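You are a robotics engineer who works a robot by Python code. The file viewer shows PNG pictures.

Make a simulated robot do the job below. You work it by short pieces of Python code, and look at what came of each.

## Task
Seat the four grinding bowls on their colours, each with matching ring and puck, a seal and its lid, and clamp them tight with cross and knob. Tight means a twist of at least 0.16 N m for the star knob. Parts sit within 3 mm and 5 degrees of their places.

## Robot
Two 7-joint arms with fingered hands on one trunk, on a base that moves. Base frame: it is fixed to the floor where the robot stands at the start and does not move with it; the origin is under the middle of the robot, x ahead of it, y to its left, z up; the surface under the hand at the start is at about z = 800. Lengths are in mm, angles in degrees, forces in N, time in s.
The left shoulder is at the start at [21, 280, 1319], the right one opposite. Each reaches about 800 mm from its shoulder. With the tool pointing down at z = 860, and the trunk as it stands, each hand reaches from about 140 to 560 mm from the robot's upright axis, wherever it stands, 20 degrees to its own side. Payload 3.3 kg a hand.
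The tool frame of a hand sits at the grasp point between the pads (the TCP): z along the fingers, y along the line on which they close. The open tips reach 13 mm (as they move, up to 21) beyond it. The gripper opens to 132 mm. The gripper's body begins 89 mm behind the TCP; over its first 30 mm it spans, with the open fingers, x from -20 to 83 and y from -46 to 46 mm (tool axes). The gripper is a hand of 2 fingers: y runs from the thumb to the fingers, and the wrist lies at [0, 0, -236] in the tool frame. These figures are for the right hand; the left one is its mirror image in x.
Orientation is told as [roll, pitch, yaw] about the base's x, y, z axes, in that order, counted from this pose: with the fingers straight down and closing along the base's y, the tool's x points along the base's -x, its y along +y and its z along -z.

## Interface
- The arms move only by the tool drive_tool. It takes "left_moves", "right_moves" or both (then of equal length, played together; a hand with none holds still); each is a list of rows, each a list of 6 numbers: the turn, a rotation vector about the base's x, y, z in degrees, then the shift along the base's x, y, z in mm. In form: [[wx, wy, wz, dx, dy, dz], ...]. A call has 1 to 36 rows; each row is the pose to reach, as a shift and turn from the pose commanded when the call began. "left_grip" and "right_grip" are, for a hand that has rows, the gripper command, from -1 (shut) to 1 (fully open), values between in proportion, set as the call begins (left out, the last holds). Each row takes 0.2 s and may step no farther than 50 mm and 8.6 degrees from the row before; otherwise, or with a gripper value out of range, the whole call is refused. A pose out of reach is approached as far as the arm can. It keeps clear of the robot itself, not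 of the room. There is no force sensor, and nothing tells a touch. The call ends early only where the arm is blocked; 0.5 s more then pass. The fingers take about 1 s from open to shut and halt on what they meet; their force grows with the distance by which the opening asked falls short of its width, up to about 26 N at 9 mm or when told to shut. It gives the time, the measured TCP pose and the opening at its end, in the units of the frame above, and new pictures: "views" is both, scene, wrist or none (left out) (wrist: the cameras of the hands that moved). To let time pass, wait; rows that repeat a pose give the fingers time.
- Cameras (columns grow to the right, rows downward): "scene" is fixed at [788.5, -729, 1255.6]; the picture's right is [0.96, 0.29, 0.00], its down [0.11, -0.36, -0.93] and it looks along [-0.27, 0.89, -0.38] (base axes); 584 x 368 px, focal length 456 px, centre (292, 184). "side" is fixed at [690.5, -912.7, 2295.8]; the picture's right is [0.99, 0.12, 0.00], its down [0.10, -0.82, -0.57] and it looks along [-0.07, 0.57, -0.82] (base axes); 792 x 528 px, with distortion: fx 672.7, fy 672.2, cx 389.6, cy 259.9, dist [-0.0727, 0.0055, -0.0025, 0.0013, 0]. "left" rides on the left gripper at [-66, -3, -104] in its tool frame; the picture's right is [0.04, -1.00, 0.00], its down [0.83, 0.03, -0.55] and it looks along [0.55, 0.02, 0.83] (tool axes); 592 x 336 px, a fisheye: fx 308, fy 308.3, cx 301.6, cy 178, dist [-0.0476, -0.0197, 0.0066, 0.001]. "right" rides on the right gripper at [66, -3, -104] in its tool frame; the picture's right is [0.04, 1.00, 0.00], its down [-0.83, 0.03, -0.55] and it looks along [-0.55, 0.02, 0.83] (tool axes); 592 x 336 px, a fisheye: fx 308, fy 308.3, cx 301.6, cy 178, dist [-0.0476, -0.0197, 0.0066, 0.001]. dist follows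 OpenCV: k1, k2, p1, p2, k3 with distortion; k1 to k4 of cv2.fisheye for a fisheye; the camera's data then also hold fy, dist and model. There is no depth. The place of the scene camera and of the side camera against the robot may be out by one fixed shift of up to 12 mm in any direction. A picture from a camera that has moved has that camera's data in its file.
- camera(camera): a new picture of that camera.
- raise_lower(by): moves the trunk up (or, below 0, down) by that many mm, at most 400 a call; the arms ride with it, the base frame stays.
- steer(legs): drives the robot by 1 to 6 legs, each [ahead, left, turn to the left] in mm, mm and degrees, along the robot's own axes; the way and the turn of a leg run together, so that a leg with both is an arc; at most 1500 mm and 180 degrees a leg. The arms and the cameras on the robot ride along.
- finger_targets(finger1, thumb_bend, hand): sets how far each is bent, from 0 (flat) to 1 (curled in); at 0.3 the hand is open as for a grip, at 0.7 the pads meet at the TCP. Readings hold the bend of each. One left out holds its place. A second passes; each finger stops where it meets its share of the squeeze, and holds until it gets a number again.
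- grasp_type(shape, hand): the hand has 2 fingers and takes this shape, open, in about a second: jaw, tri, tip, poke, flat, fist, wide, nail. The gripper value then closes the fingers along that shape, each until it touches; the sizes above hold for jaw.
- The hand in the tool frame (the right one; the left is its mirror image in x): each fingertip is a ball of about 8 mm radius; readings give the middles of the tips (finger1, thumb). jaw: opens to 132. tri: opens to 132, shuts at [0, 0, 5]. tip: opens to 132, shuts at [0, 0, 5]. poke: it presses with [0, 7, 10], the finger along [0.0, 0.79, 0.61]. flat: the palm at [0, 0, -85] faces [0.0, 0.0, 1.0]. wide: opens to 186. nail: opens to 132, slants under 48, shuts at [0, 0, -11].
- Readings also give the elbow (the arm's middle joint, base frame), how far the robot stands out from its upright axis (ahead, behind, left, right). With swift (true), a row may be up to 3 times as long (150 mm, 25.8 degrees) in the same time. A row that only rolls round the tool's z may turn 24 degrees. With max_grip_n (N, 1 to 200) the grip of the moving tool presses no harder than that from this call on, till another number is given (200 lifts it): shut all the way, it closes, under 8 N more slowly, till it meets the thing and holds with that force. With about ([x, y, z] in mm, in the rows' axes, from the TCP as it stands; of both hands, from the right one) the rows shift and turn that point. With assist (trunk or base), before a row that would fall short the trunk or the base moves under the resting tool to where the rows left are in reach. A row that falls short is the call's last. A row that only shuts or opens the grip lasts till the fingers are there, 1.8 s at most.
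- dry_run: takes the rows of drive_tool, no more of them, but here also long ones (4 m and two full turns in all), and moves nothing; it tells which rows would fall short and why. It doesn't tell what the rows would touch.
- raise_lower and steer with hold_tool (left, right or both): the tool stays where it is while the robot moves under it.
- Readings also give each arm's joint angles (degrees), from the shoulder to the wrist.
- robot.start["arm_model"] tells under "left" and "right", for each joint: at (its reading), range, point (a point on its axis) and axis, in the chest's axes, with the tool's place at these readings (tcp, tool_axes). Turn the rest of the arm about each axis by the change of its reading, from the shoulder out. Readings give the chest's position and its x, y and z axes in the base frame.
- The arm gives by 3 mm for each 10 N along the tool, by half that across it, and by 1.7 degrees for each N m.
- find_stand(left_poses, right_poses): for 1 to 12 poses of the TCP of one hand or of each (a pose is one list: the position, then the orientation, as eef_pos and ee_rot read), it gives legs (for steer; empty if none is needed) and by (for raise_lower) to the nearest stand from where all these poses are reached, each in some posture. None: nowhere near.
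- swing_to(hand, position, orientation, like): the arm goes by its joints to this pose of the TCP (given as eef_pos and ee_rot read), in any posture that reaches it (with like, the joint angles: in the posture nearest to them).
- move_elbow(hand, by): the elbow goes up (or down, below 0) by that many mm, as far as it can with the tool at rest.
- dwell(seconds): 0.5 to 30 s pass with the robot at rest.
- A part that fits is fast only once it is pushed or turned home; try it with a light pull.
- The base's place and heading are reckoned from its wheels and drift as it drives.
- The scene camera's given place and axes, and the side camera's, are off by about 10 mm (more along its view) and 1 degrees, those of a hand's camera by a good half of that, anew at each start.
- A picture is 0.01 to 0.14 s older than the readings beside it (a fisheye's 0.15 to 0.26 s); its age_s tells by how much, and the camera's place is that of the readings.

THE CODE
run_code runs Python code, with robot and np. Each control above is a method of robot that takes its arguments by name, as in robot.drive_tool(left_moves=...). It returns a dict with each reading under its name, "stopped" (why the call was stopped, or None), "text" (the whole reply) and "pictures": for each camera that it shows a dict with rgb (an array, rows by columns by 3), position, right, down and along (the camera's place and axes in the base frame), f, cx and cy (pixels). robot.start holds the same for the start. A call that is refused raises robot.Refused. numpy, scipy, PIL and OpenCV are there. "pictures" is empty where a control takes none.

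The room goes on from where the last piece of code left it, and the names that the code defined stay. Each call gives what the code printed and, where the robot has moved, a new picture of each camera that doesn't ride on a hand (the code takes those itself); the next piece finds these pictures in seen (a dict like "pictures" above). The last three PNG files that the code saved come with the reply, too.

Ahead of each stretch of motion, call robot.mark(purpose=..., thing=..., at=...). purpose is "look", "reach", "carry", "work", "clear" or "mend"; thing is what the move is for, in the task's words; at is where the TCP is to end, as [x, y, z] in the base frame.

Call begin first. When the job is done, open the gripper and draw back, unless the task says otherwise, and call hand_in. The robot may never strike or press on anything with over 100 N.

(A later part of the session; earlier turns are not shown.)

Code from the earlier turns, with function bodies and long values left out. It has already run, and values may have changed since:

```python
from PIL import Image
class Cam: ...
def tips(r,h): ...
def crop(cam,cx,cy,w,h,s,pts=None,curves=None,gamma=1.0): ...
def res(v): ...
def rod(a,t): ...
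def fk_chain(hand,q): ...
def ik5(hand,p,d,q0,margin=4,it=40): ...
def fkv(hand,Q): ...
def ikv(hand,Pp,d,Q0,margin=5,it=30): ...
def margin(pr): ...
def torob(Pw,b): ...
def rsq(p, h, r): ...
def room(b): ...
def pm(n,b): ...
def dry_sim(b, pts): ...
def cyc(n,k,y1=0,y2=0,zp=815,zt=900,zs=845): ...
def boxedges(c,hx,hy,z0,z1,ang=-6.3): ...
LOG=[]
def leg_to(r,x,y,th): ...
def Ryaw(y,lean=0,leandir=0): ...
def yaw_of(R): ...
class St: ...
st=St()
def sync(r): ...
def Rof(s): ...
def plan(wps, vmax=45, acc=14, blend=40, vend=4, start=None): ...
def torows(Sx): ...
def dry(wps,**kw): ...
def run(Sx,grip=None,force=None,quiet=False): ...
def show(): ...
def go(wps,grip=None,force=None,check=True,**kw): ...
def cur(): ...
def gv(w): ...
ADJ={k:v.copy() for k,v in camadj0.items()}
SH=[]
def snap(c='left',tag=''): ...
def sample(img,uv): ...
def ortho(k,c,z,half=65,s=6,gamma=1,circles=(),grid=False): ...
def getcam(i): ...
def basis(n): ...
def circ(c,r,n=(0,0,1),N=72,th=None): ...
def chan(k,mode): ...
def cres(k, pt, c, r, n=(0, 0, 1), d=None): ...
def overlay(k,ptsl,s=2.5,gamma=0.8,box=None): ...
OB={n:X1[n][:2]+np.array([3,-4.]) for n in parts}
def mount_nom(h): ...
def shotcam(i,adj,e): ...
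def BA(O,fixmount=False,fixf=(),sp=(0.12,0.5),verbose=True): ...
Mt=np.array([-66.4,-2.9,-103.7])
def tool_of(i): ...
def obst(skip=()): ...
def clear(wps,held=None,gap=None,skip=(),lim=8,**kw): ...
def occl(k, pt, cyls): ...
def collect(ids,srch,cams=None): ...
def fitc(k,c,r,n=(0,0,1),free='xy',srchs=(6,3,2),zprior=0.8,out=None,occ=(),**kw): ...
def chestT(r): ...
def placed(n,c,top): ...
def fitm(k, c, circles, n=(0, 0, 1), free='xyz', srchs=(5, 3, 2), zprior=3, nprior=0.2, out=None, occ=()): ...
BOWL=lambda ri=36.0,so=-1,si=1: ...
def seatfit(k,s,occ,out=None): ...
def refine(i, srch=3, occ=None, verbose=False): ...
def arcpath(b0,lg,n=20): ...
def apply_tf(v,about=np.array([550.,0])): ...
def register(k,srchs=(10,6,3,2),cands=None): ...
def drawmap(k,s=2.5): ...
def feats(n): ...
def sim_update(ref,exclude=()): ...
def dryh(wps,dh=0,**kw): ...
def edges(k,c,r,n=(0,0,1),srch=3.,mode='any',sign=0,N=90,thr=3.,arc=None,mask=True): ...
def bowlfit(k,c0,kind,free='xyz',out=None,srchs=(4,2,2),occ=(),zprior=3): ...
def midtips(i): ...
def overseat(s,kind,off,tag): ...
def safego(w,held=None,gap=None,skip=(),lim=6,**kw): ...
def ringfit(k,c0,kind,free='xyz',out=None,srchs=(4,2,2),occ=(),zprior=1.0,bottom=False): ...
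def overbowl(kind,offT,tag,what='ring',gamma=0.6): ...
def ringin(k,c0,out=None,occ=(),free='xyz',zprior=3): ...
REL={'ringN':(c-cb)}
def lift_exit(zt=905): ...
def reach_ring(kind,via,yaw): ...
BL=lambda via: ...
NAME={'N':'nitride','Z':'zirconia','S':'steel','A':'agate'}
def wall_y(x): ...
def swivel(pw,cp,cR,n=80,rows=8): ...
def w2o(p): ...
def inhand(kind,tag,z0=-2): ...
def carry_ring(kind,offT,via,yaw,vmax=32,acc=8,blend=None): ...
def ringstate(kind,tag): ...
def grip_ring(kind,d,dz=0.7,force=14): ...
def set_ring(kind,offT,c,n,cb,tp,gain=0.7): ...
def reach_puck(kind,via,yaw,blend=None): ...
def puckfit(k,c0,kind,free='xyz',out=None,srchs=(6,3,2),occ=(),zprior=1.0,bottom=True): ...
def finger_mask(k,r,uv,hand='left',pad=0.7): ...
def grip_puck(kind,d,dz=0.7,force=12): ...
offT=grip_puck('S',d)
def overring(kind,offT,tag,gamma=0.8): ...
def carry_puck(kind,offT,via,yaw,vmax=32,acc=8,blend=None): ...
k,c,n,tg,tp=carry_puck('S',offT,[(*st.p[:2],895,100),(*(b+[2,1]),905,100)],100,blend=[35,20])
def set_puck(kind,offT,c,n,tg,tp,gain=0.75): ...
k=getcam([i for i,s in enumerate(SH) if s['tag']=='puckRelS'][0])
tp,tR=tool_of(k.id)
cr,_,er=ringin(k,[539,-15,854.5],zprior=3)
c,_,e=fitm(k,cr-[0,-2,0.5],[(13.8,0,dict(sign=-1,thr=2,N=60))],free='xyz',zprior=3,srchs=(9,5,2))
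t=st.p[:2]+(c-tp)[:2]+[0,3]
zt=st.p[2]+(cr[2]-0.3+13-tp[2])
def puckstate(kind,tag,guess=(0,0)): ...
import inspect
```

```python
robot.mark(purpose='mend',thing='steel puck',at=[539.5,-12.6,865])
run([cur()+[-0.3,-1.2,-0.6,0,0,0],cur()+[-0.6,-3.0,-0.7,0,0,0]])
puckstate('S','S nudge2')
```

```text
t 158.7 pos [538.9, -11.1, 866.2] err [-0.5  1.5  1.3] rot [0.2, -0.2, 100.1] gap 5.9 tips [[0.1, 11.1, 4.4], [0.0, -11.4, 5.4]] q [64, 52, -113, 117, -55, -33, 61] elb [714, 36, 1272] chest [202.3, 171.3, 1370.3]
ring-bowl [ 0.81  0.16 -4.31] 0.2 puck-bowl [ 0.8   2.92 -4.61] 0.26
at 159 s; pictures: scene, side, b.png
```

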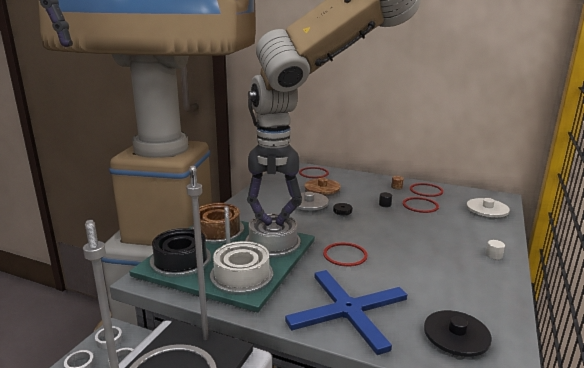

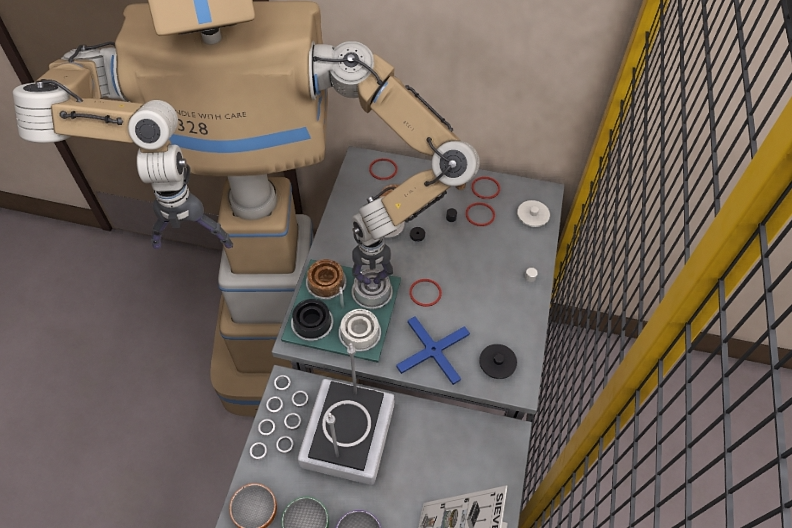

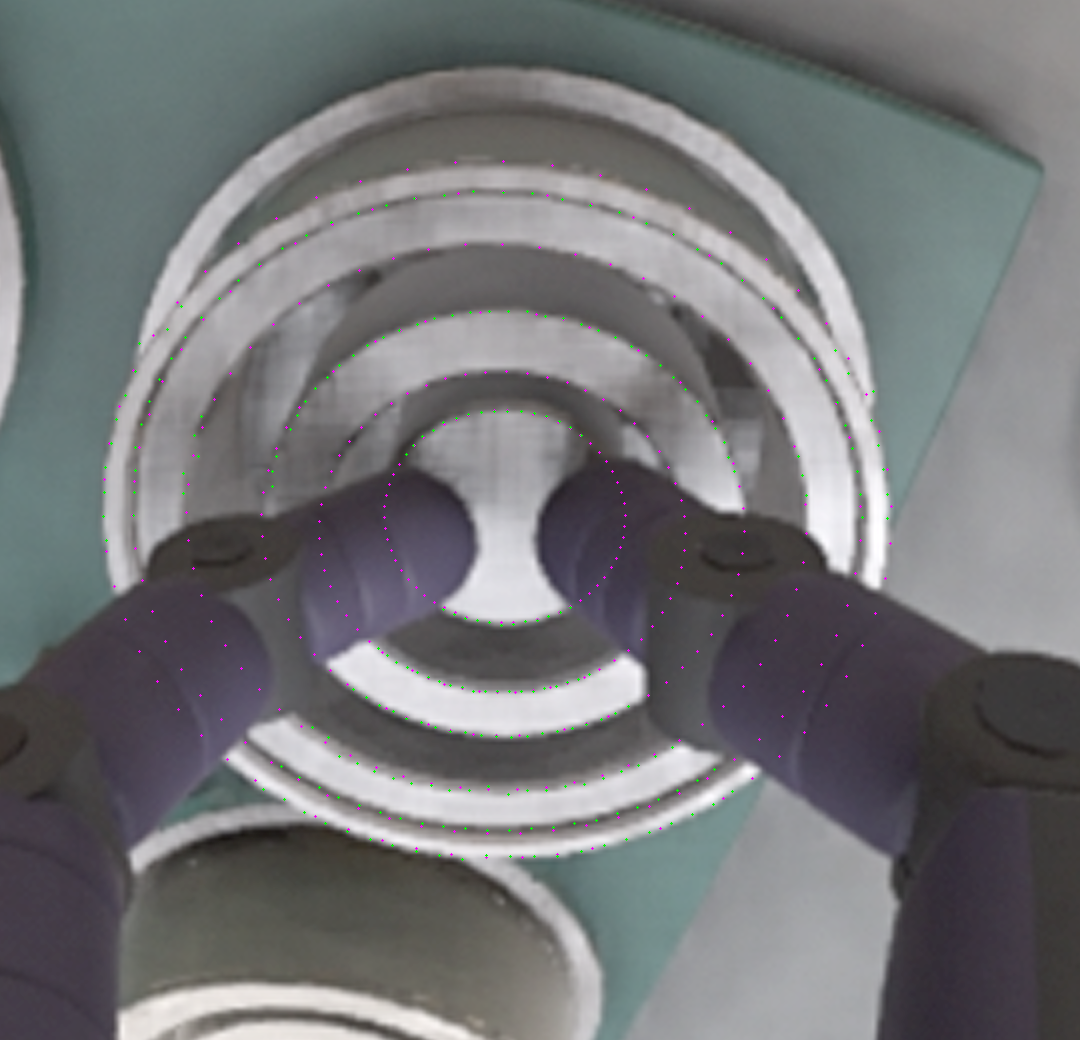

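```python
for i in range(len(SH)-8,len(SH)):
    k=getcam(i); tp,tR=tool_of(i); out=[]
    if SH[i]['c']!='left': continue
    cb,_,eb=bowlfit(k,[*OB['bowlS_p'],858.3],'S',out=out,zprior=30,srchs=(6,3,2))
    cr,_,er=ringin(k,cb+[*REL['ringS'][:2],-3.6],out=out,zprior=30)
    c,_,e=fitm(k,cr+[0,2.5,-0.3],[(13.8,0,dict(sign=-1,thr=2,N=90))],free='xyz',zprior=30,srchs=(5,3,2),out=out)
    print(i,SH[i]['tag'],'tp',tp.round(1),'rd',SH[i]['r']['left_eef_pos'],'bowl',cb.round(1),'ring',(cr-cb).round(1),'puck',(c-cb).round(1),e,'tp-bowl',(tp-cb).round(1),SH[i]['r']['left_fingertips'])
```

```text
82 puckOverS tp [538.4 -16.7 878.9] rd [539.0, -15.8, 879.0] bowl [538.5 -14.7 856.6] ring [ 0.9 -0.  -4.5] puck [ 0.1  6.  -1.4] 1.05 tp-bowl [-0.1 -2.  22.4] [[-0.4, 20.5, 5.4], [0.2, -19.8, 3.8]]
83 puckInS tp [539.2 -14.8 867.6] rd [539.1, -16.0, 867.5] bowl [538.5 -13.7 857.8] ring [ 1.1  0.  -4.6] puck [-0.3  4.2 -4.8] 0.18 tp-bowl [ 0.7 -1.1  9.8] [[-0.4, 20.5, 5.4], [0.2, -19.8, 3.8]]
84 puckInS tp [539.4 -15.1 868.4] rd [541.4, -13.6, 866.9] bowl [538.1 -14.2 859.8] ring [ 1.   0.  -4.6] puck [ 0.3  3.7 -7.9] 0.22 tp-bowl [ 1.3 -0.9  8.6] [[-0.4, 20.5, 5.4], [0.2, -19.8, 3.8]]
85 puckInS tp [540.  -14.6 869.4] rd [540.1, -13.8, 868.8] bowl [538.  -14.9 860.8] ring [ 1.1 -0.  -4.7] puck [  1.3  -6.5 -24.4] 0.91 tp-bowl [2.  0.3 8.6] [[-0.4, 20.5, 5.4], [0.2, -19.8, 3.8]]
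86 puckRelS tp [539.7 -14.8 868.9] rd [539.9, -14.0, 868.4] bowl [538.6 -15.8 858.8] ring [ 0.8  0.1 -3.8] puck [ 0.7  4.  -2. ] 0.15 tp-bowl [ 1.1  1.  10. ] [[0.2, 22.3, 5.4], [-0.2, -23.2, 4.8]]
87 nudgeP tp [539.3  -9.7 865.4] rd [539.6, -7.5, 865.1] bowl [538.6 -16.9 858.1] ring [ 0.9  0.3 -3.7] puck [ 0.9  4.2 -1.9] 0.11 tp-bowl [0.6 7.3 7.3] [[0.1, 11.1, 4.4], [0.3, -11.9, 4.8]]
88 S nudge check tp [539.3  -9.7 865.4] rd [539.6, -7.5, 865.1] bowl [538.6 -16.9 858.1] ring [ 0.9  0.3 -3.7] puck [ 0.9  4.2 -1.9] 0.13 tp-bowl [0.6 7.3 7.3] [[0.1, 11.1, 4.4], [0.3, -11.9, 4.8]]
89 S nudge2 tp [539.  -11.4 865.5] rd [538.9, -11.1, 866.2] bowl [538.3 -16.5 858.7] ring [ 0.8  0.1 -4.3] puck [ 0.7  3.9 -2.8] 0.17 tp-bowl [0.7 5.1 6.9] [[0.1, 11.1, 4.4], [0.0, -11.4, 5.4]]
at 159 s; pictures: none, as the robot has not moved
```

```python
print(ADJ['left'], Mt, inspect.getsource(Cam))
k=getcam(89); tp,tR=tool_of(89); print('cam in tool',tR.T@(k.t-tp))
out=[]
for t in SH[89]['r']['left_fingertips']:
    c=tp+tR@np.array(t); v=c-k.t; v/=np.linalg.norm(v)
    out.append((k.proj(circ(c,8.4,v,N=60)),(255,255,0)))
Image.fromarray(overlay(k,out,s=7,gamma=0.8,box=(220,90,380,220))).save('a.png')
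for r in LOG[-12:]: print(r['time'],r['left_eef_pos'],r['left_finger_gap'],r['left_fingertips'])
```

```text
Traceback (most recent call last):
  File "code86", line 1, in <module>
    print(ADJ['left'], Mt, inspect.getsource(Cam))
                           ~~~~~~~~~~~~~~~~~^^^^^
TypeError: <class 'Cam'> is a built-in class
at 159 s; pictures: none, as the robot has not moved
```

```python
print(ADJ['left'], Mt)
k=getcam(89); tp,tR=tool_of(89); print('cam in tool',tR.T@(k.t-tp))
out=[]
for t in SH[89]['r']['left_fingertips']:
    c=tp+tR@np.array(t); v=c-k.t; v/=np.linalg.norm(v)
    out.append((k.proj(circ(c,8.4,v,N=60)),(255,255,0)))
Image.fromarray(overlay(k,out,s=7,gamma=0.8,box=(220,90,380,220))).save('a.png')
for r in LOG[-12:]: print(r['time'],r['left_eef_pos'],r['left_finger_gap'],r['left_fingertips'])
```

```text
[-0.02733109 -0.30517072 -0.3158894   3.02643766  6.17697218 -7.38890827] [ -66.4   -2.9 -103.7]
cam in tool [ -65.21336143   -5.88040455 -113.27179989]
147.5 [697.2, 79.4, 828.7] 25.7 [[-0.4, 20.5, 5.4], [0.2, -19.8, 3.8]]
148.6 [697.5, 78.5, 850.0] 25.7 [[-0.4, 20.5, 5.4], [0.2, -19.8, 3.8]]
151.6 [539.0, -15.8, 879.0] 25.7 [[-0.4, 20.5, 5.4], [0.2, -19.8, 3.8]]
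152.5 [539.1, -16.0, 867.5] 25.7 [[-0.4, 20.5, 5.4], [0.2, -19.8, 3.8]]
153.0 [541.4, -13.6, 866.9] 25.7 [[-0.4, 20.5, 5.4], [0.2, -19.8, 3.8]]
153.5 [540.1, -13.8, 868.8] 25.7 [[-0.4, 20.5, 5.4], [0.2, -19.8, 3.8]]
154.4 [539.9, -14.0, 868.4] 30.7 [[0.2, 22.3, 5.4], [-0.2, -23.2, 4.8]]
155.0 [540.4, -6.4, 870.4] 31.5 [[0.2, 22.3, 5.4], [0.6, -24.0, 5.2]]
156.3 [540.6, -6.8, 870.3] 6.0 [[-0.2, 9.1, 3.7], [-0.2, -9.3, 3.8]]
157.1 [539.3, -8.0, 864.9] 6.0 [[0.1, 11.1, 4.4], [-0.7, -11.1, 5.6]]
158.0 [539.6, -7.5, 865.1] 5.9 [[0.1, 11.1, 4.4], [0.3, -11.9, 4.8]]
158.7 [538.9, -11.1, 866.2] 5.9 [[0.1, 11.1, 4.4], [0.0, -11.4, 5.4]]
at 159 s; pictures: a.png
```

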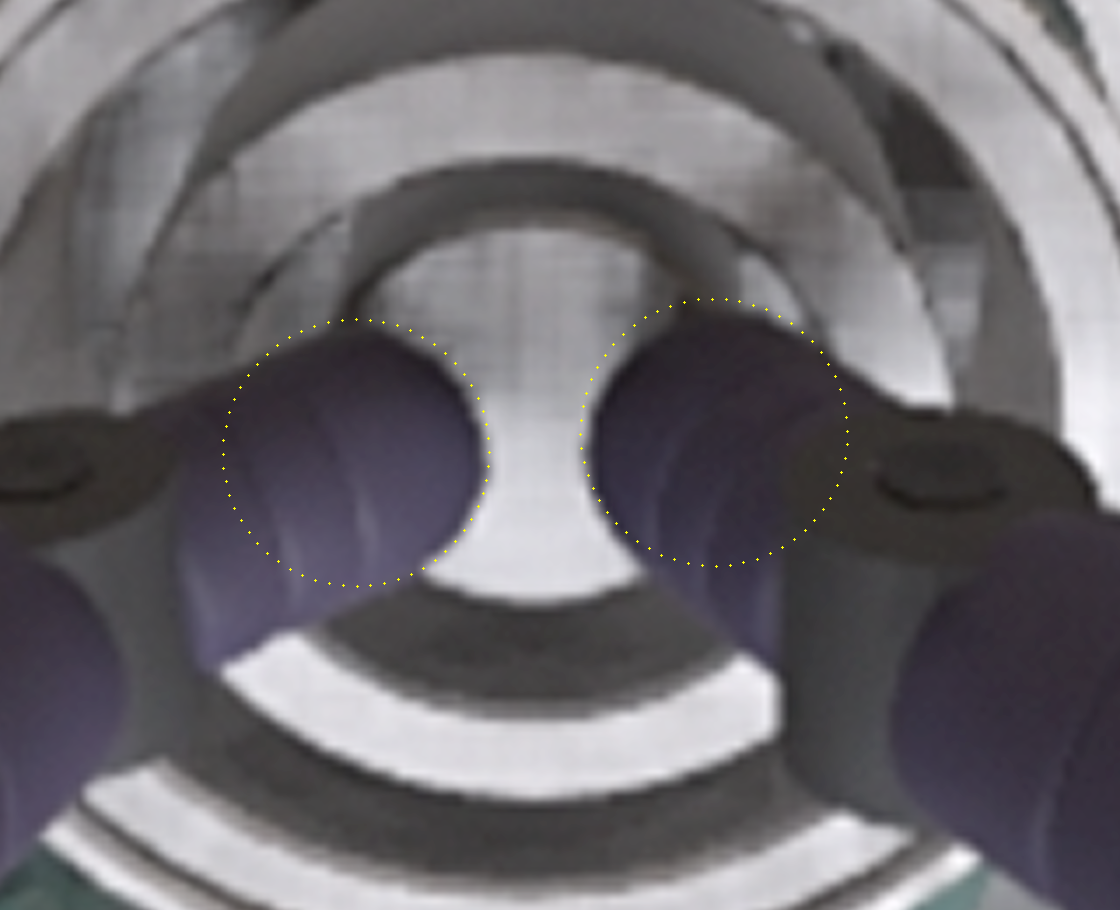

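```python
def relinfo(kind,i=None):
    i=len(SH)-1 if i is None else i
    k=getcam(i); tp,tR=tool_of(i)
    cb,_,eb=bowlfit(k,[*OB['bowl'+kind+'_p'],858.3],kind,zprior=30,srchs=(6,3,2)); print('tp-bowl',(tp-cb).round(2),'cmd',st.p.round(1))
run([cur()+[0,0,-2,0,0,0],cur()+[-0.2,-1.2,-2,0,0,0],cur()+[-0.5,-2.8,-2,0,0,0]])
puckstate('S','S nudge3'); relinfo('S')
```

```text
t 159.7 pos [537.7, -14.3, 863.8] err [-1.2  1.1  0.9] rot [0.1, -0.2, 100.1] gap 6.5 tips [[0.1, 10.4, 5.6], [0.1, -11.1, 4.2]] q [64, 52, -112, 116, -56, -32, 61] elb [710, 34, 1272] chest [202.1, 171.5, 1369.5]
ring-bowl [ 0.84  0.1  -4.47] 0.22 puck-bowl [ 0.66  2.51 -4.77] 0.14
tp-bowl [0.06 0.86 5.73] cmd [538.9 -15.4 862.9]
at 160 s; pictures: scene, side, b.png
```

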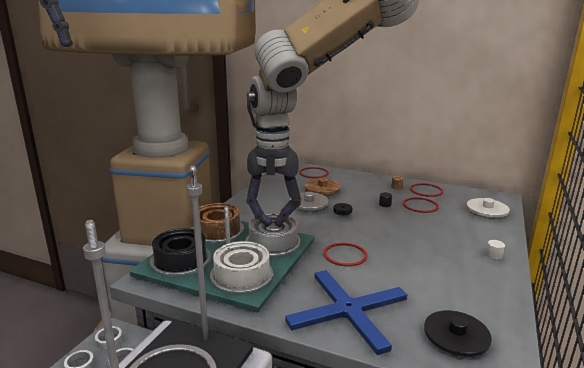

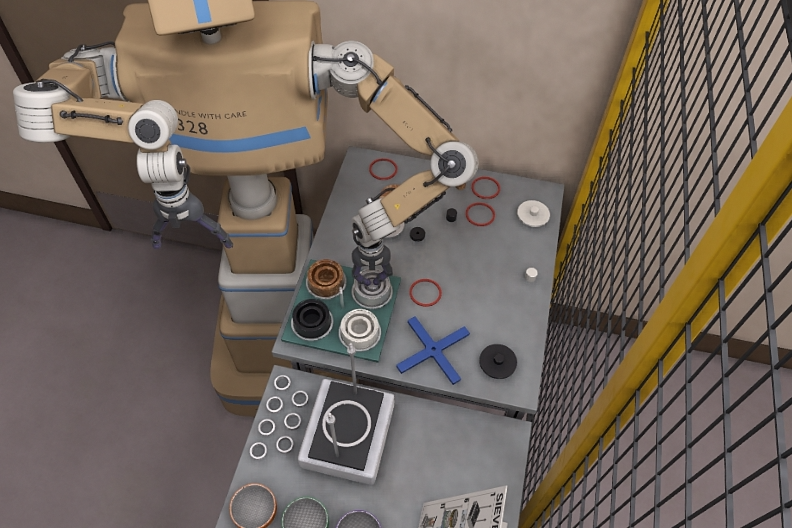

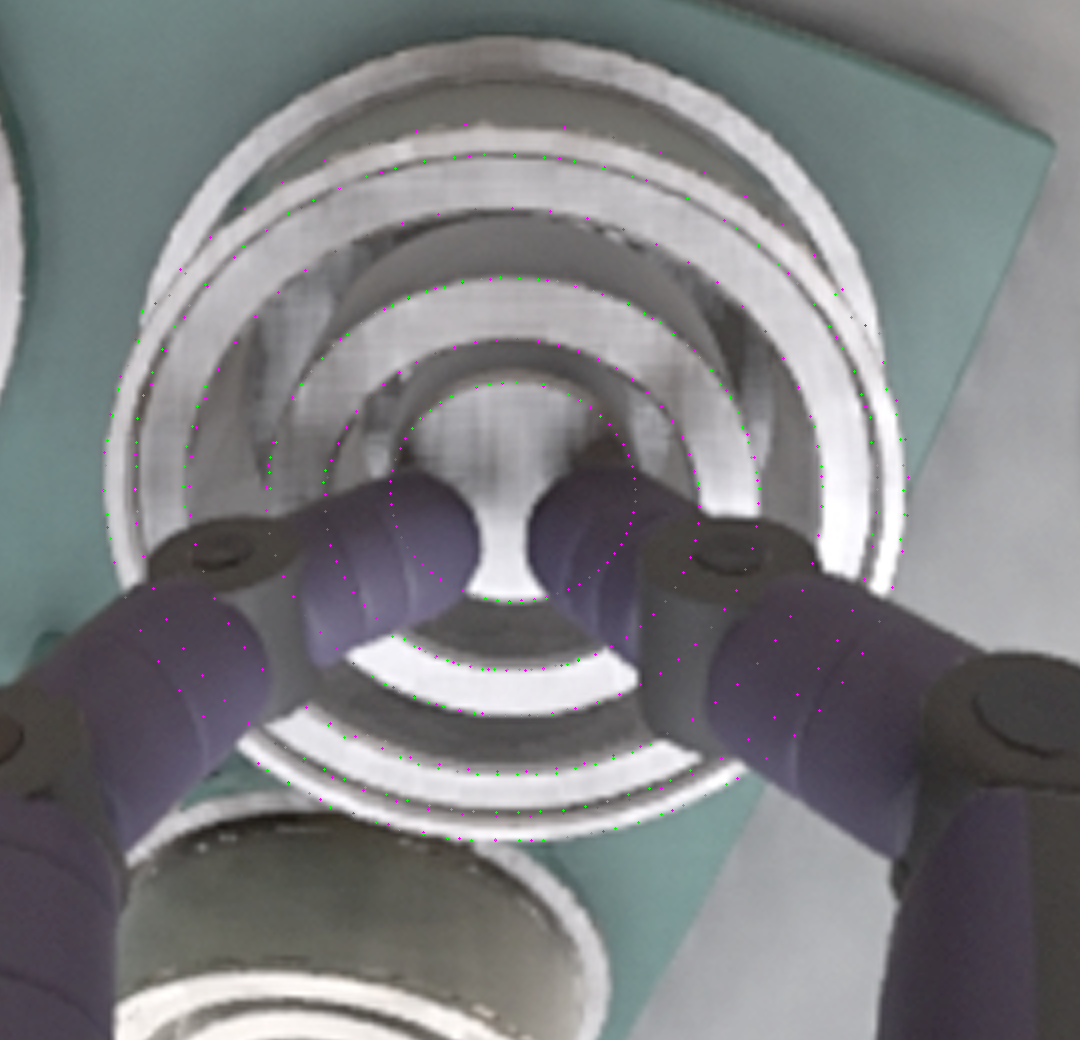

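```python
robot.mark(purpose='mend',thing='steel puck',at=[537.5,1,864])
p=st.p.copy()
go([(p[0],p[1]+1,869.5,100),(p[0]-1.0,p[1]+16.5,869.5,100),(p[0]-1.0,p[1]+16.5,863.8,100)],grip=gv(0.5),vmax=8,acc=5,blend=4,vend=2)
puckstate('S','S nudge4'); relinfo('S')
```

```text
t 160.9 pos [537.6, 0.7, 865.7] err [-0.3 -0.4  1.9] rot [0.2, -0.1, 100.1] gap 0.1 tips [[0.7, 6.0, 3.9], [0.0, -5.2, 3.9]] q [64, 52, -115, 118, -54, -34, 62] elb [712, 36, 1276] chest [201.8, 171.7, 1370.6]
ring-bowl [ 0.98  0.37 -3.69] 0.21 puck-bowl [ 0.59  2.66 -3.99] 0.08
tp-bowl [-1.51 15.51  6.42] cmd [537.9   1.1 863.8]
at 161 s; pictures: scene, side, b.png
```

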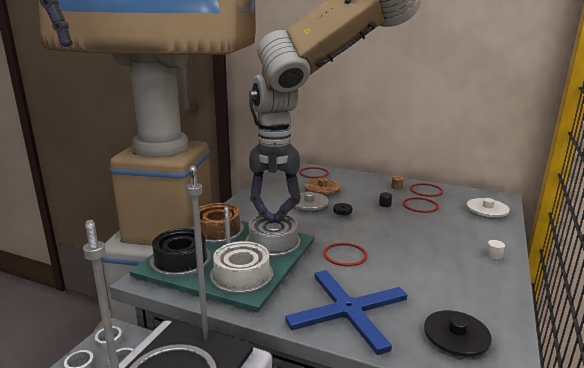

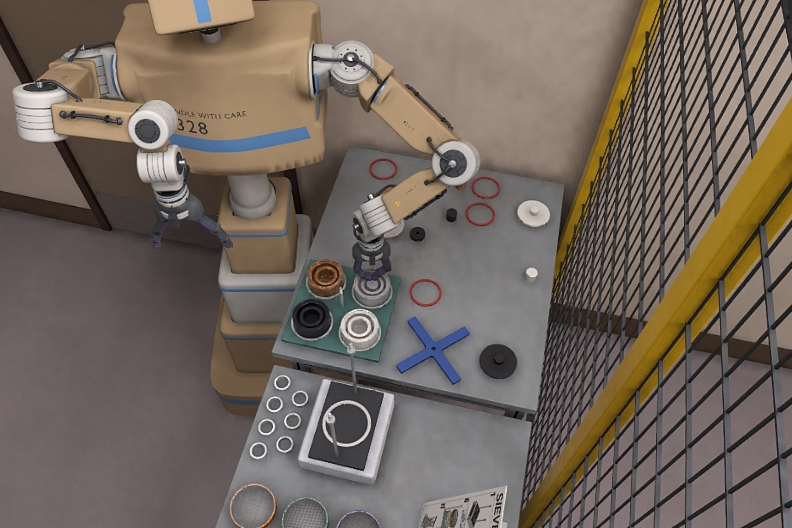

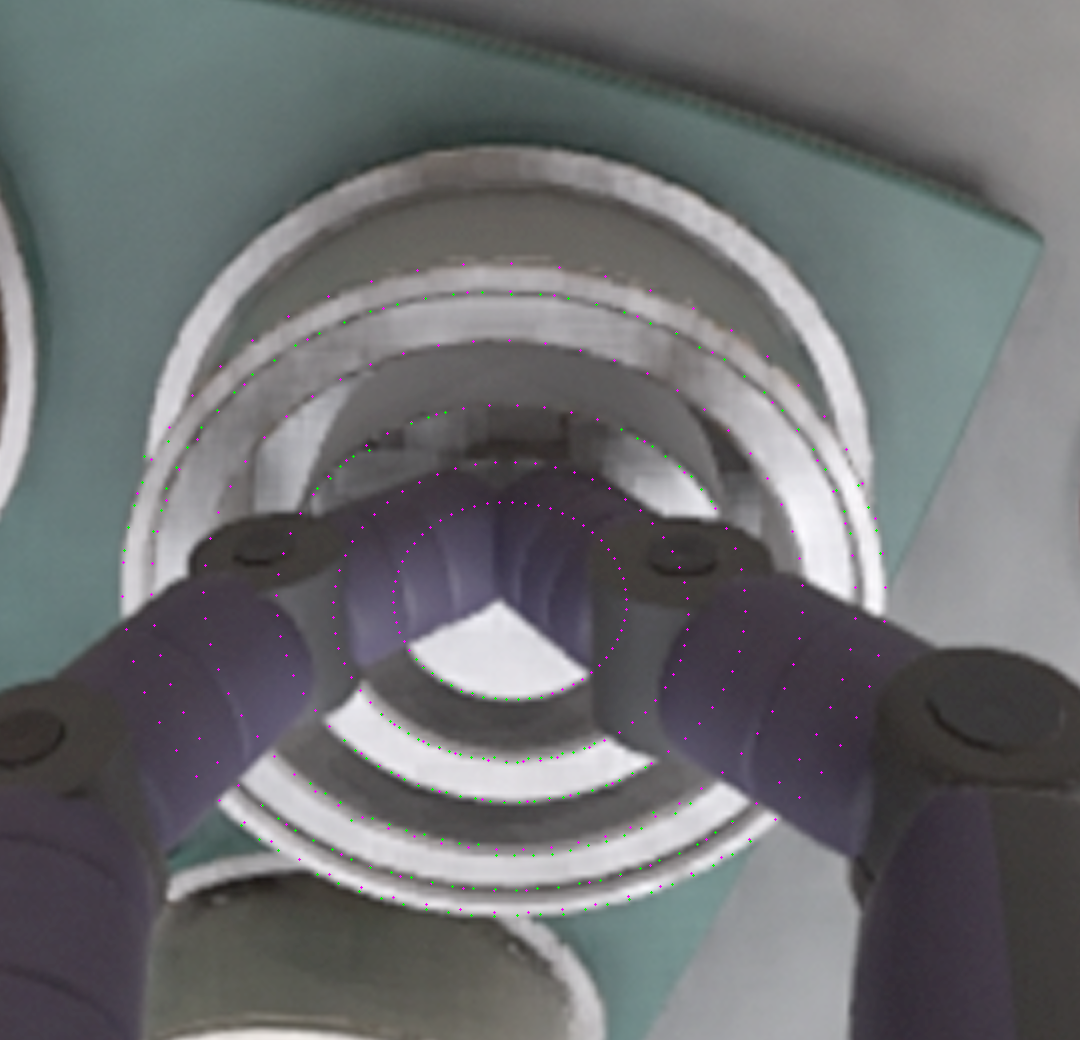

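```python
p=st.p.copy()
run([[p[0],p[1]+1.2,p[2]+2,100,0,0],[p[0],p[1]+3.8,p[2]+2,100,0,0],[p[0],p[1]+3.8,p[2]-0.8,100,0,0],[p[0],p[1]+3.0,p[2]-1,100,0,0],[p[0],p[1]+1.8,p[2]-1,100,0,0],[p[0],p[1]+0.6,p[2]-1,100,0,0],[p[0],p[1]-0.6,p[2]-1,100,0,0]])
puckstate('S','S nudge5'); relinfo('S')
```

```text
t 162.6 pos [537.2, 1.6, 865.6] err [-0.7  1.1  2.8] rot [0.2, -0.4, 100.0] gap 0.1 tips [[0.7, 5.6, 3.9], [0.0, -5.2, 3.9]] q [64, 52, -114, 118, -54, -34, 62] elb [713, 40, 1273] chest [202.6, 171.2, 1369.9]
ring-bowl [ 0.98 -3.32 -6.87] 0.14 puck-bowl [ 0.72 -1.72 -7.17] 0.19
tp-bowl [-1.88 13.46  1.83] cmd [5.379e+02 5.000e-01 8.628e+02]
at 163 s; pictures: scene, side, b.png
```

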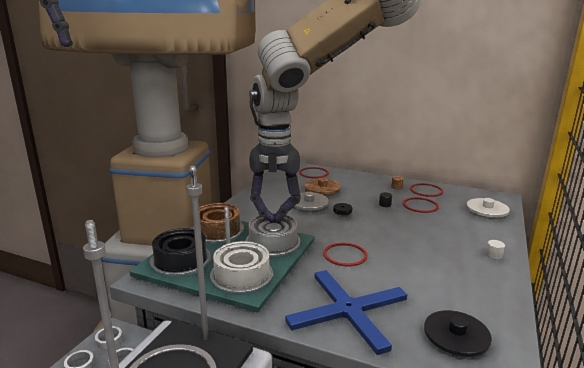

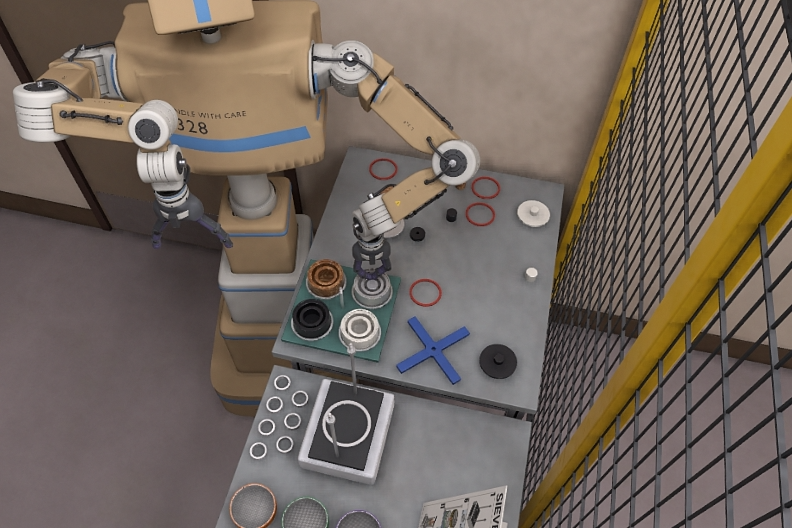

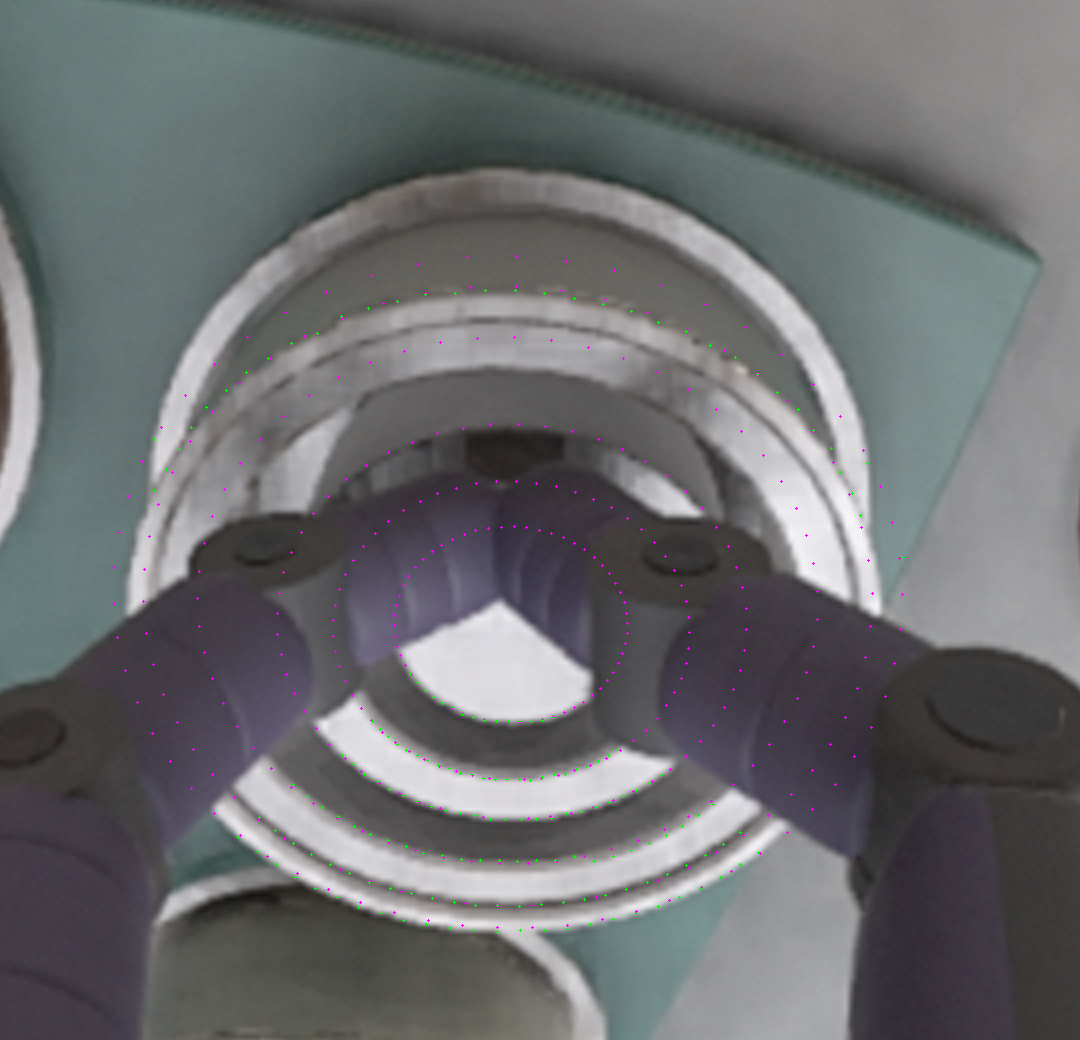

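```python
def bowlfit2(k,kind,occ=(),out=None,zprior=1.0,c0=None):
    best=None; c0=np.r_[OB['bowl'+kind+'_p'],858.3] if c0 is None else np.array(c0,float)
    for dx,dy in [(0,0),(0,-2.5),(0,2.5),(-2.5,0),(2.5,0)]:
        o=[]; cb,_,eb=bowlfit(k,c0+[dx,dy,0],kind,out=o,occ=occ,zprior=zprior,srchs=(3,2,2))
        if not o: continue
        sc=0
        for (r,dz),j in zip([(42.4,-1),(45.8,0),({'Z':35.6,'S':36.3}.get(kind,36.0),-3)],(1,3,5)):
            p=o[j][0]
            if len(p): sc+=np.sum(np.exp(-(cres(k,p,cb+[0,0,dz],r,np.array([0,0,1.]))/0.5)**2))
        if best is None or sc>best[0]: best=(sc,cb,eb,o)
    if out is not None: out+=best[3]
    return best[1],round(best[0]),best[2]
def pstate(kind,k,guess=None,save='b.png'):
    out=[]; tp,tR=tool_of(k.id)
    cb,sc,eb=bowlfit2(k,kind,out=out)
    cr,_,er=ringin(k,cb+[0,0,-3.9],out=out,zprior=0.3)
    c,_,e=fitm(k,np.r_[cb[:2]+(guess if guess is not None else 0),cr[2]],[(13.9,0,dict(sign={'S':-1,'Z':-1}.get(kind,0),thr=2,N=60))],free='xy',srchs=(7,4,2),out=out)
    print('bowl',cb.round(2),sc,eb,'tp-bowl',(tp-cb).round(2),'ring-bowl',(cr-cb).round(2),er,'puck-bowl',(c-cb).round(2),e); REL['puck'+kind]=c-cb; REL['ring'+kind]=cr-cb
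    if save: Image.fromarray(overlay(k,out,s=4,gamma=0.7,box=(170,20,440,280))).save(save)
for i in (89,90,91,92): pstate('S',getcam(i),guess=np.array([0.7,2]))
```

```text
bowl [538.32 -16.54 858.61] 55 0.89 tp-bowl [0.7  5.12 6.93] ring-bowl [ 0.8   0.18 -4.24] 0.19 puck-bowl [ 0.77  3.08 -4.24] 0.22
bowl [537.99 -15.11 859.62] 58 0.89 tp-bowl [0.02 0.89 5.85] ring-bowl [ 0.81  0.13 -4.33] 0.22 puck-bowl [ 0.63  2.68 -4.33] 0.1
bowl [537.93 -16.77 858.54] 52 0.71 tp-bowl [-1.38 15.27  5.49] ring-bowl [ 1.12  0.13 -4.62] 0.21 puck-bowl [ 0.72  2.65 -4.62] 0.06
bowl [538.83 -18.58 858.62] 51 0.86 tp-bowl [-2.13 18.61  6.62] ring-bowl [ 0.95  0.23 -3.86] 0.19 puck-bowl [ 0.49  2.3  -3.86] 0.16
at 163 s; pictures: b.png
```

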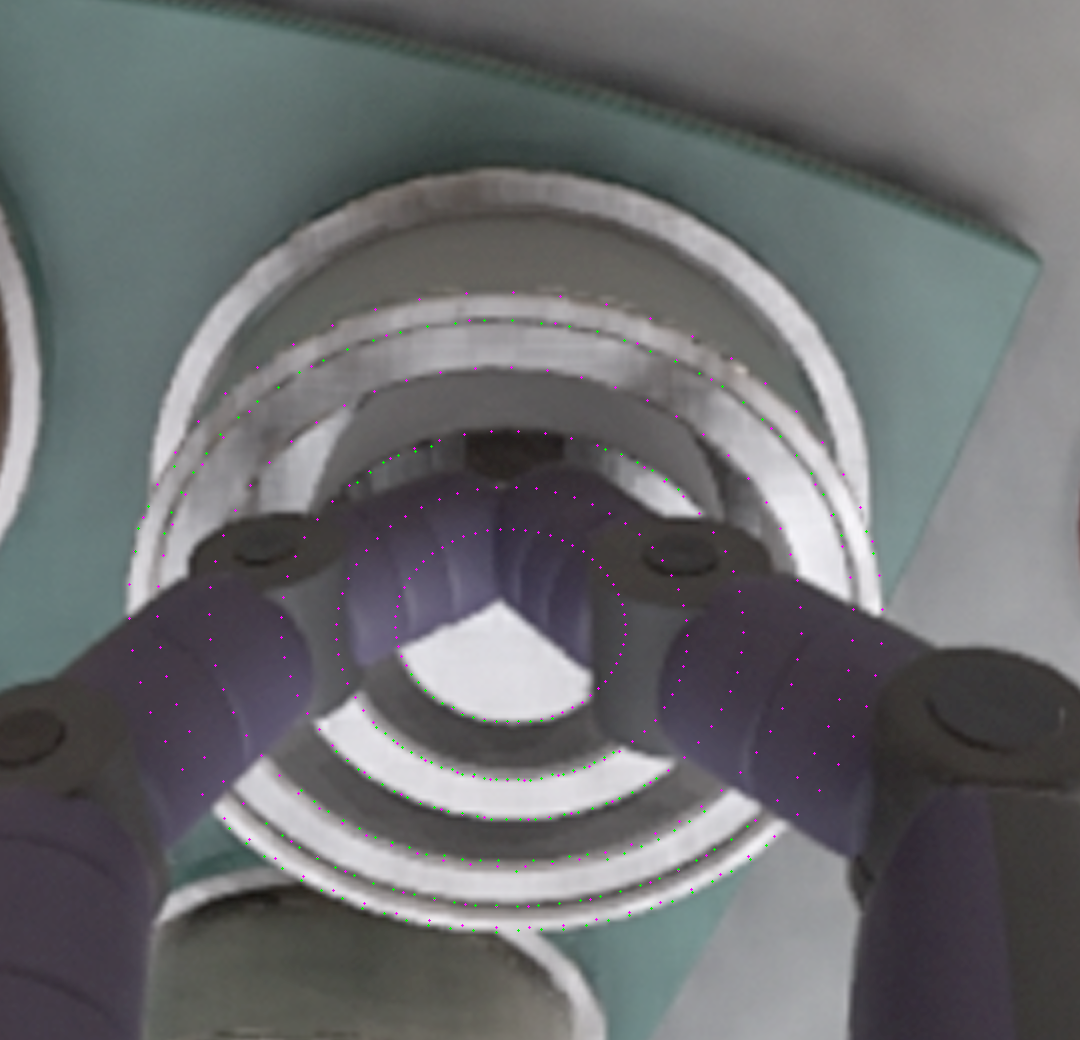

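```python
run([cur()+[0,-1.2,0.6,0,0,0],cur()+[0,-2.6,0.9,0,0,0]])
pstate('S',snap(tag='S nudge6'),guess=np.array([0.5,1.2]))
```

```text
t 163.5 pos [537.0, -1.4, 864.0] err [-0.9  0.7  0.3] rot [0.2, -0.2, 100.2] gap 0.1 tips [[0.7, 5.6, 3.9], [-0.2, -6.1, 3.5]] q [64, 52, -114, 118, -54, -34, 62] elb [713, 38, 1272] chest [202.2, 171.0, 1370.7]
bowl [538.46 -15.81 859.13] 53 0.7 tp-bowl [-0.96 13.99  5.49] ring-bowl [ 0.98  0.15 -4.56] 0.2 puck-bowl [ 1.24 -2.05 -4.56] 0.16
at 163 s; pictures: scene, side, b.png
```

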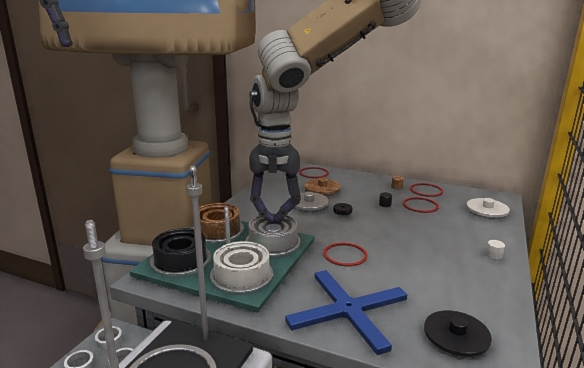

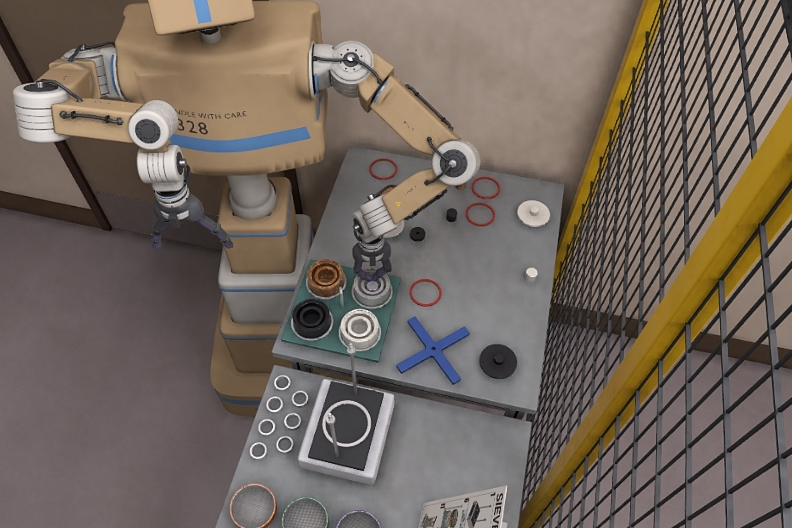

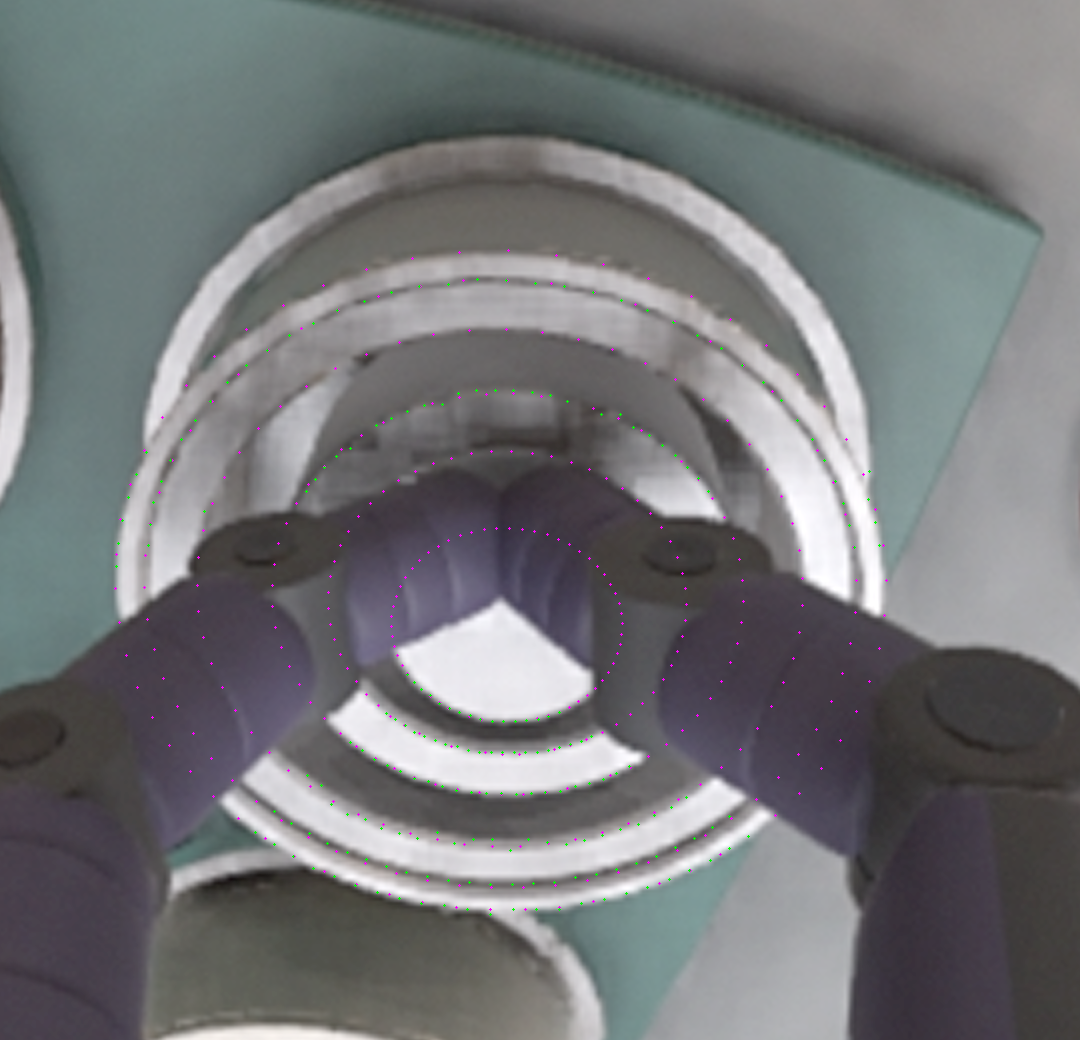

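```python
robot.mark(purpose='clear',thing='steel puck',at=[*st.p[:2],874])
go([(*st.p[:2],874,100)],grip=gv(42),vmax=8,acc=5)
k=snap(tag='S nudge7'); pstate('S',k,guess=np.array([1,-1]))
o=[];print(fitm(k,np.r_[OB['bowlS_p']+[1,-2],854.3],[(13.8,0,dict(sign=-1,thr=2,N=90))],free='xyz',zprior=30,srchs=(5,3,2),out=o), bowlfit2(k,'S',zprior=30))
```

```text
t 164.4 pos [536.5, -3.3, 873.9] err [-1.4 -1.2 -0.1] rot [0.3, -0.1, 100.2] gap 39.6 tips [[0.0, 28.8, 5.7], [-0.8, -28.7, 5.1]] q [65, 53, -114, 120, -56, -34, 64] elb [716, 40, 1277] chest [202.3, 170.8, 1370.8]
bowl [537.76 -16.44 860.2 ] 63 0.78 tp-bowl [-1.62 12.3  14.32] ring-bowl [ 0.95  0.29 -4.26] 0.18 puck-bowl [ 1.4  -2.71 -4.26] 0.31
(array([539.01982527, -17.91880834, 858.02163105]), array([0., 0., 1.]), 0.16) (array([537.75402579, -16.44591347, 860.19679735]), 63, 0.78)
at 164 s; pictures: scene, side, b.png
```

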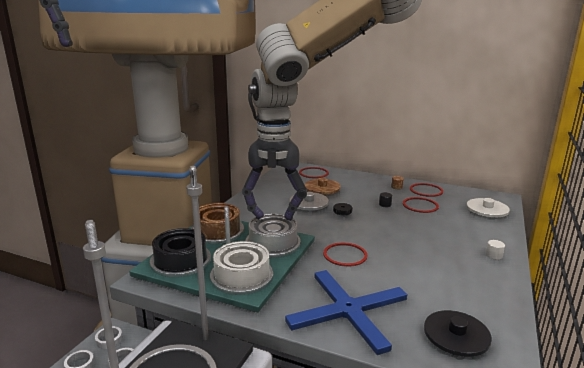

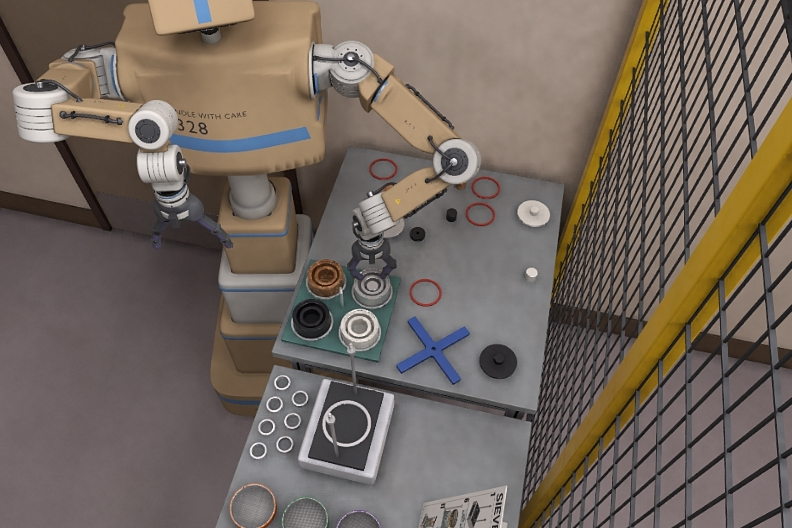

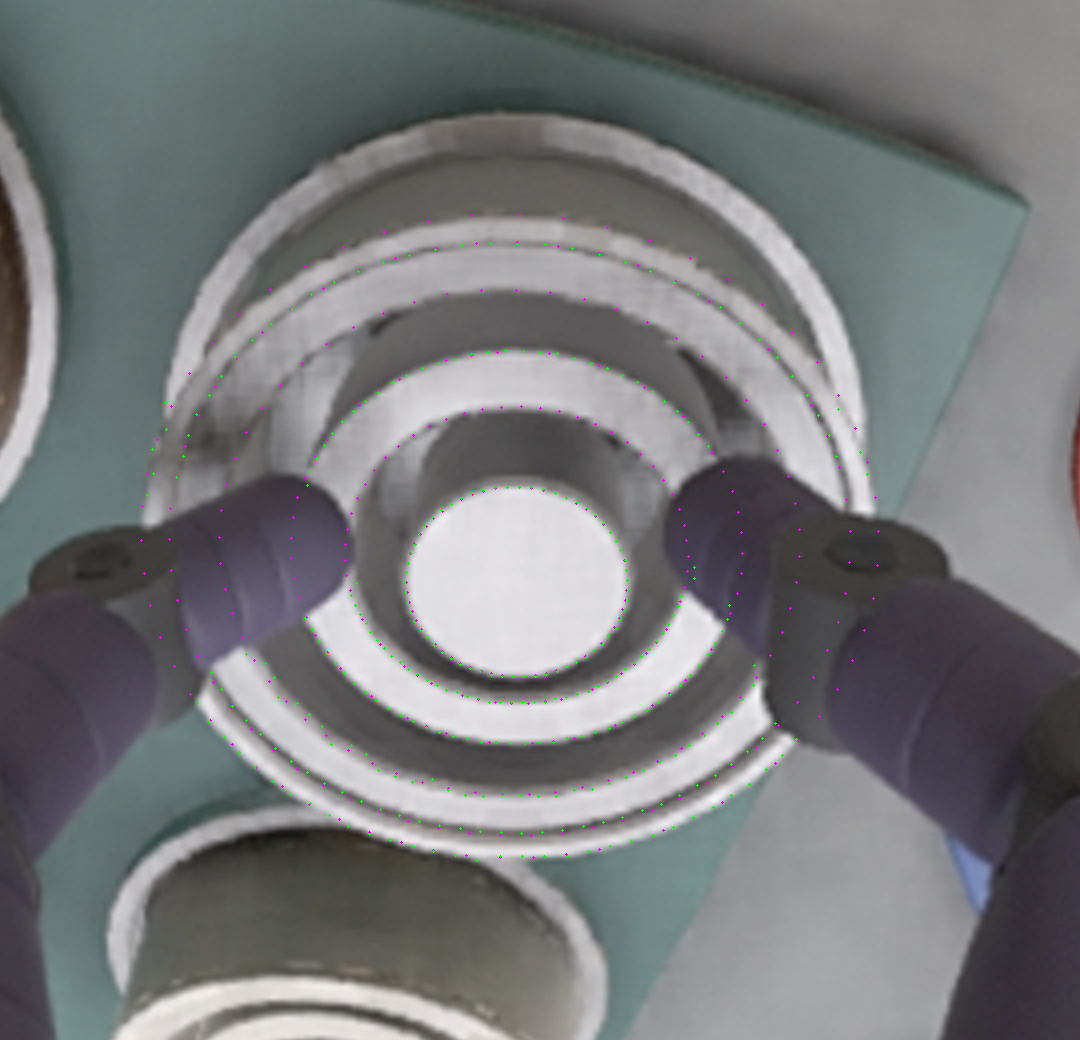

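```python
t=st.p[:2]+[8.0,-29.0]
robot.mark(purpose='mend',thing='steel puck',at=[*t,864])
go([(*t,872,100),(*t,864.3,100)],grip=gv(0.5),vmax=7,acc=5,blend=5,vend=2)
k=snap(tag='S nudge8'); pstate('S',k,guess=np.array([1,-2]))
```

```text
t 166.0 pos [546.5, -31.7, 865.5] err [ 0.6 -0.6  1.2] rot [0.4, 0.1, 100.0] gap 0.0 tips [[0.2, 6.0, 5.7], [-0.5, -8.7, 5.0]] q [66, 52, -112, 113, -55, -29, 59] elb [710, 33, 1279] chest [201.7, 171.1, 1370.9]
bowl [539.09 -14.17 860.62] 78 0.54 tp-bowl [  6.67 -16.91   6.93] ring-bowl [ 0.91 -0.11 -4.15] 0.25 puck-bowl [ 1.44 -3.07 -4.15] 0.18
at 166 s; pictures: scene, side, b.png
```

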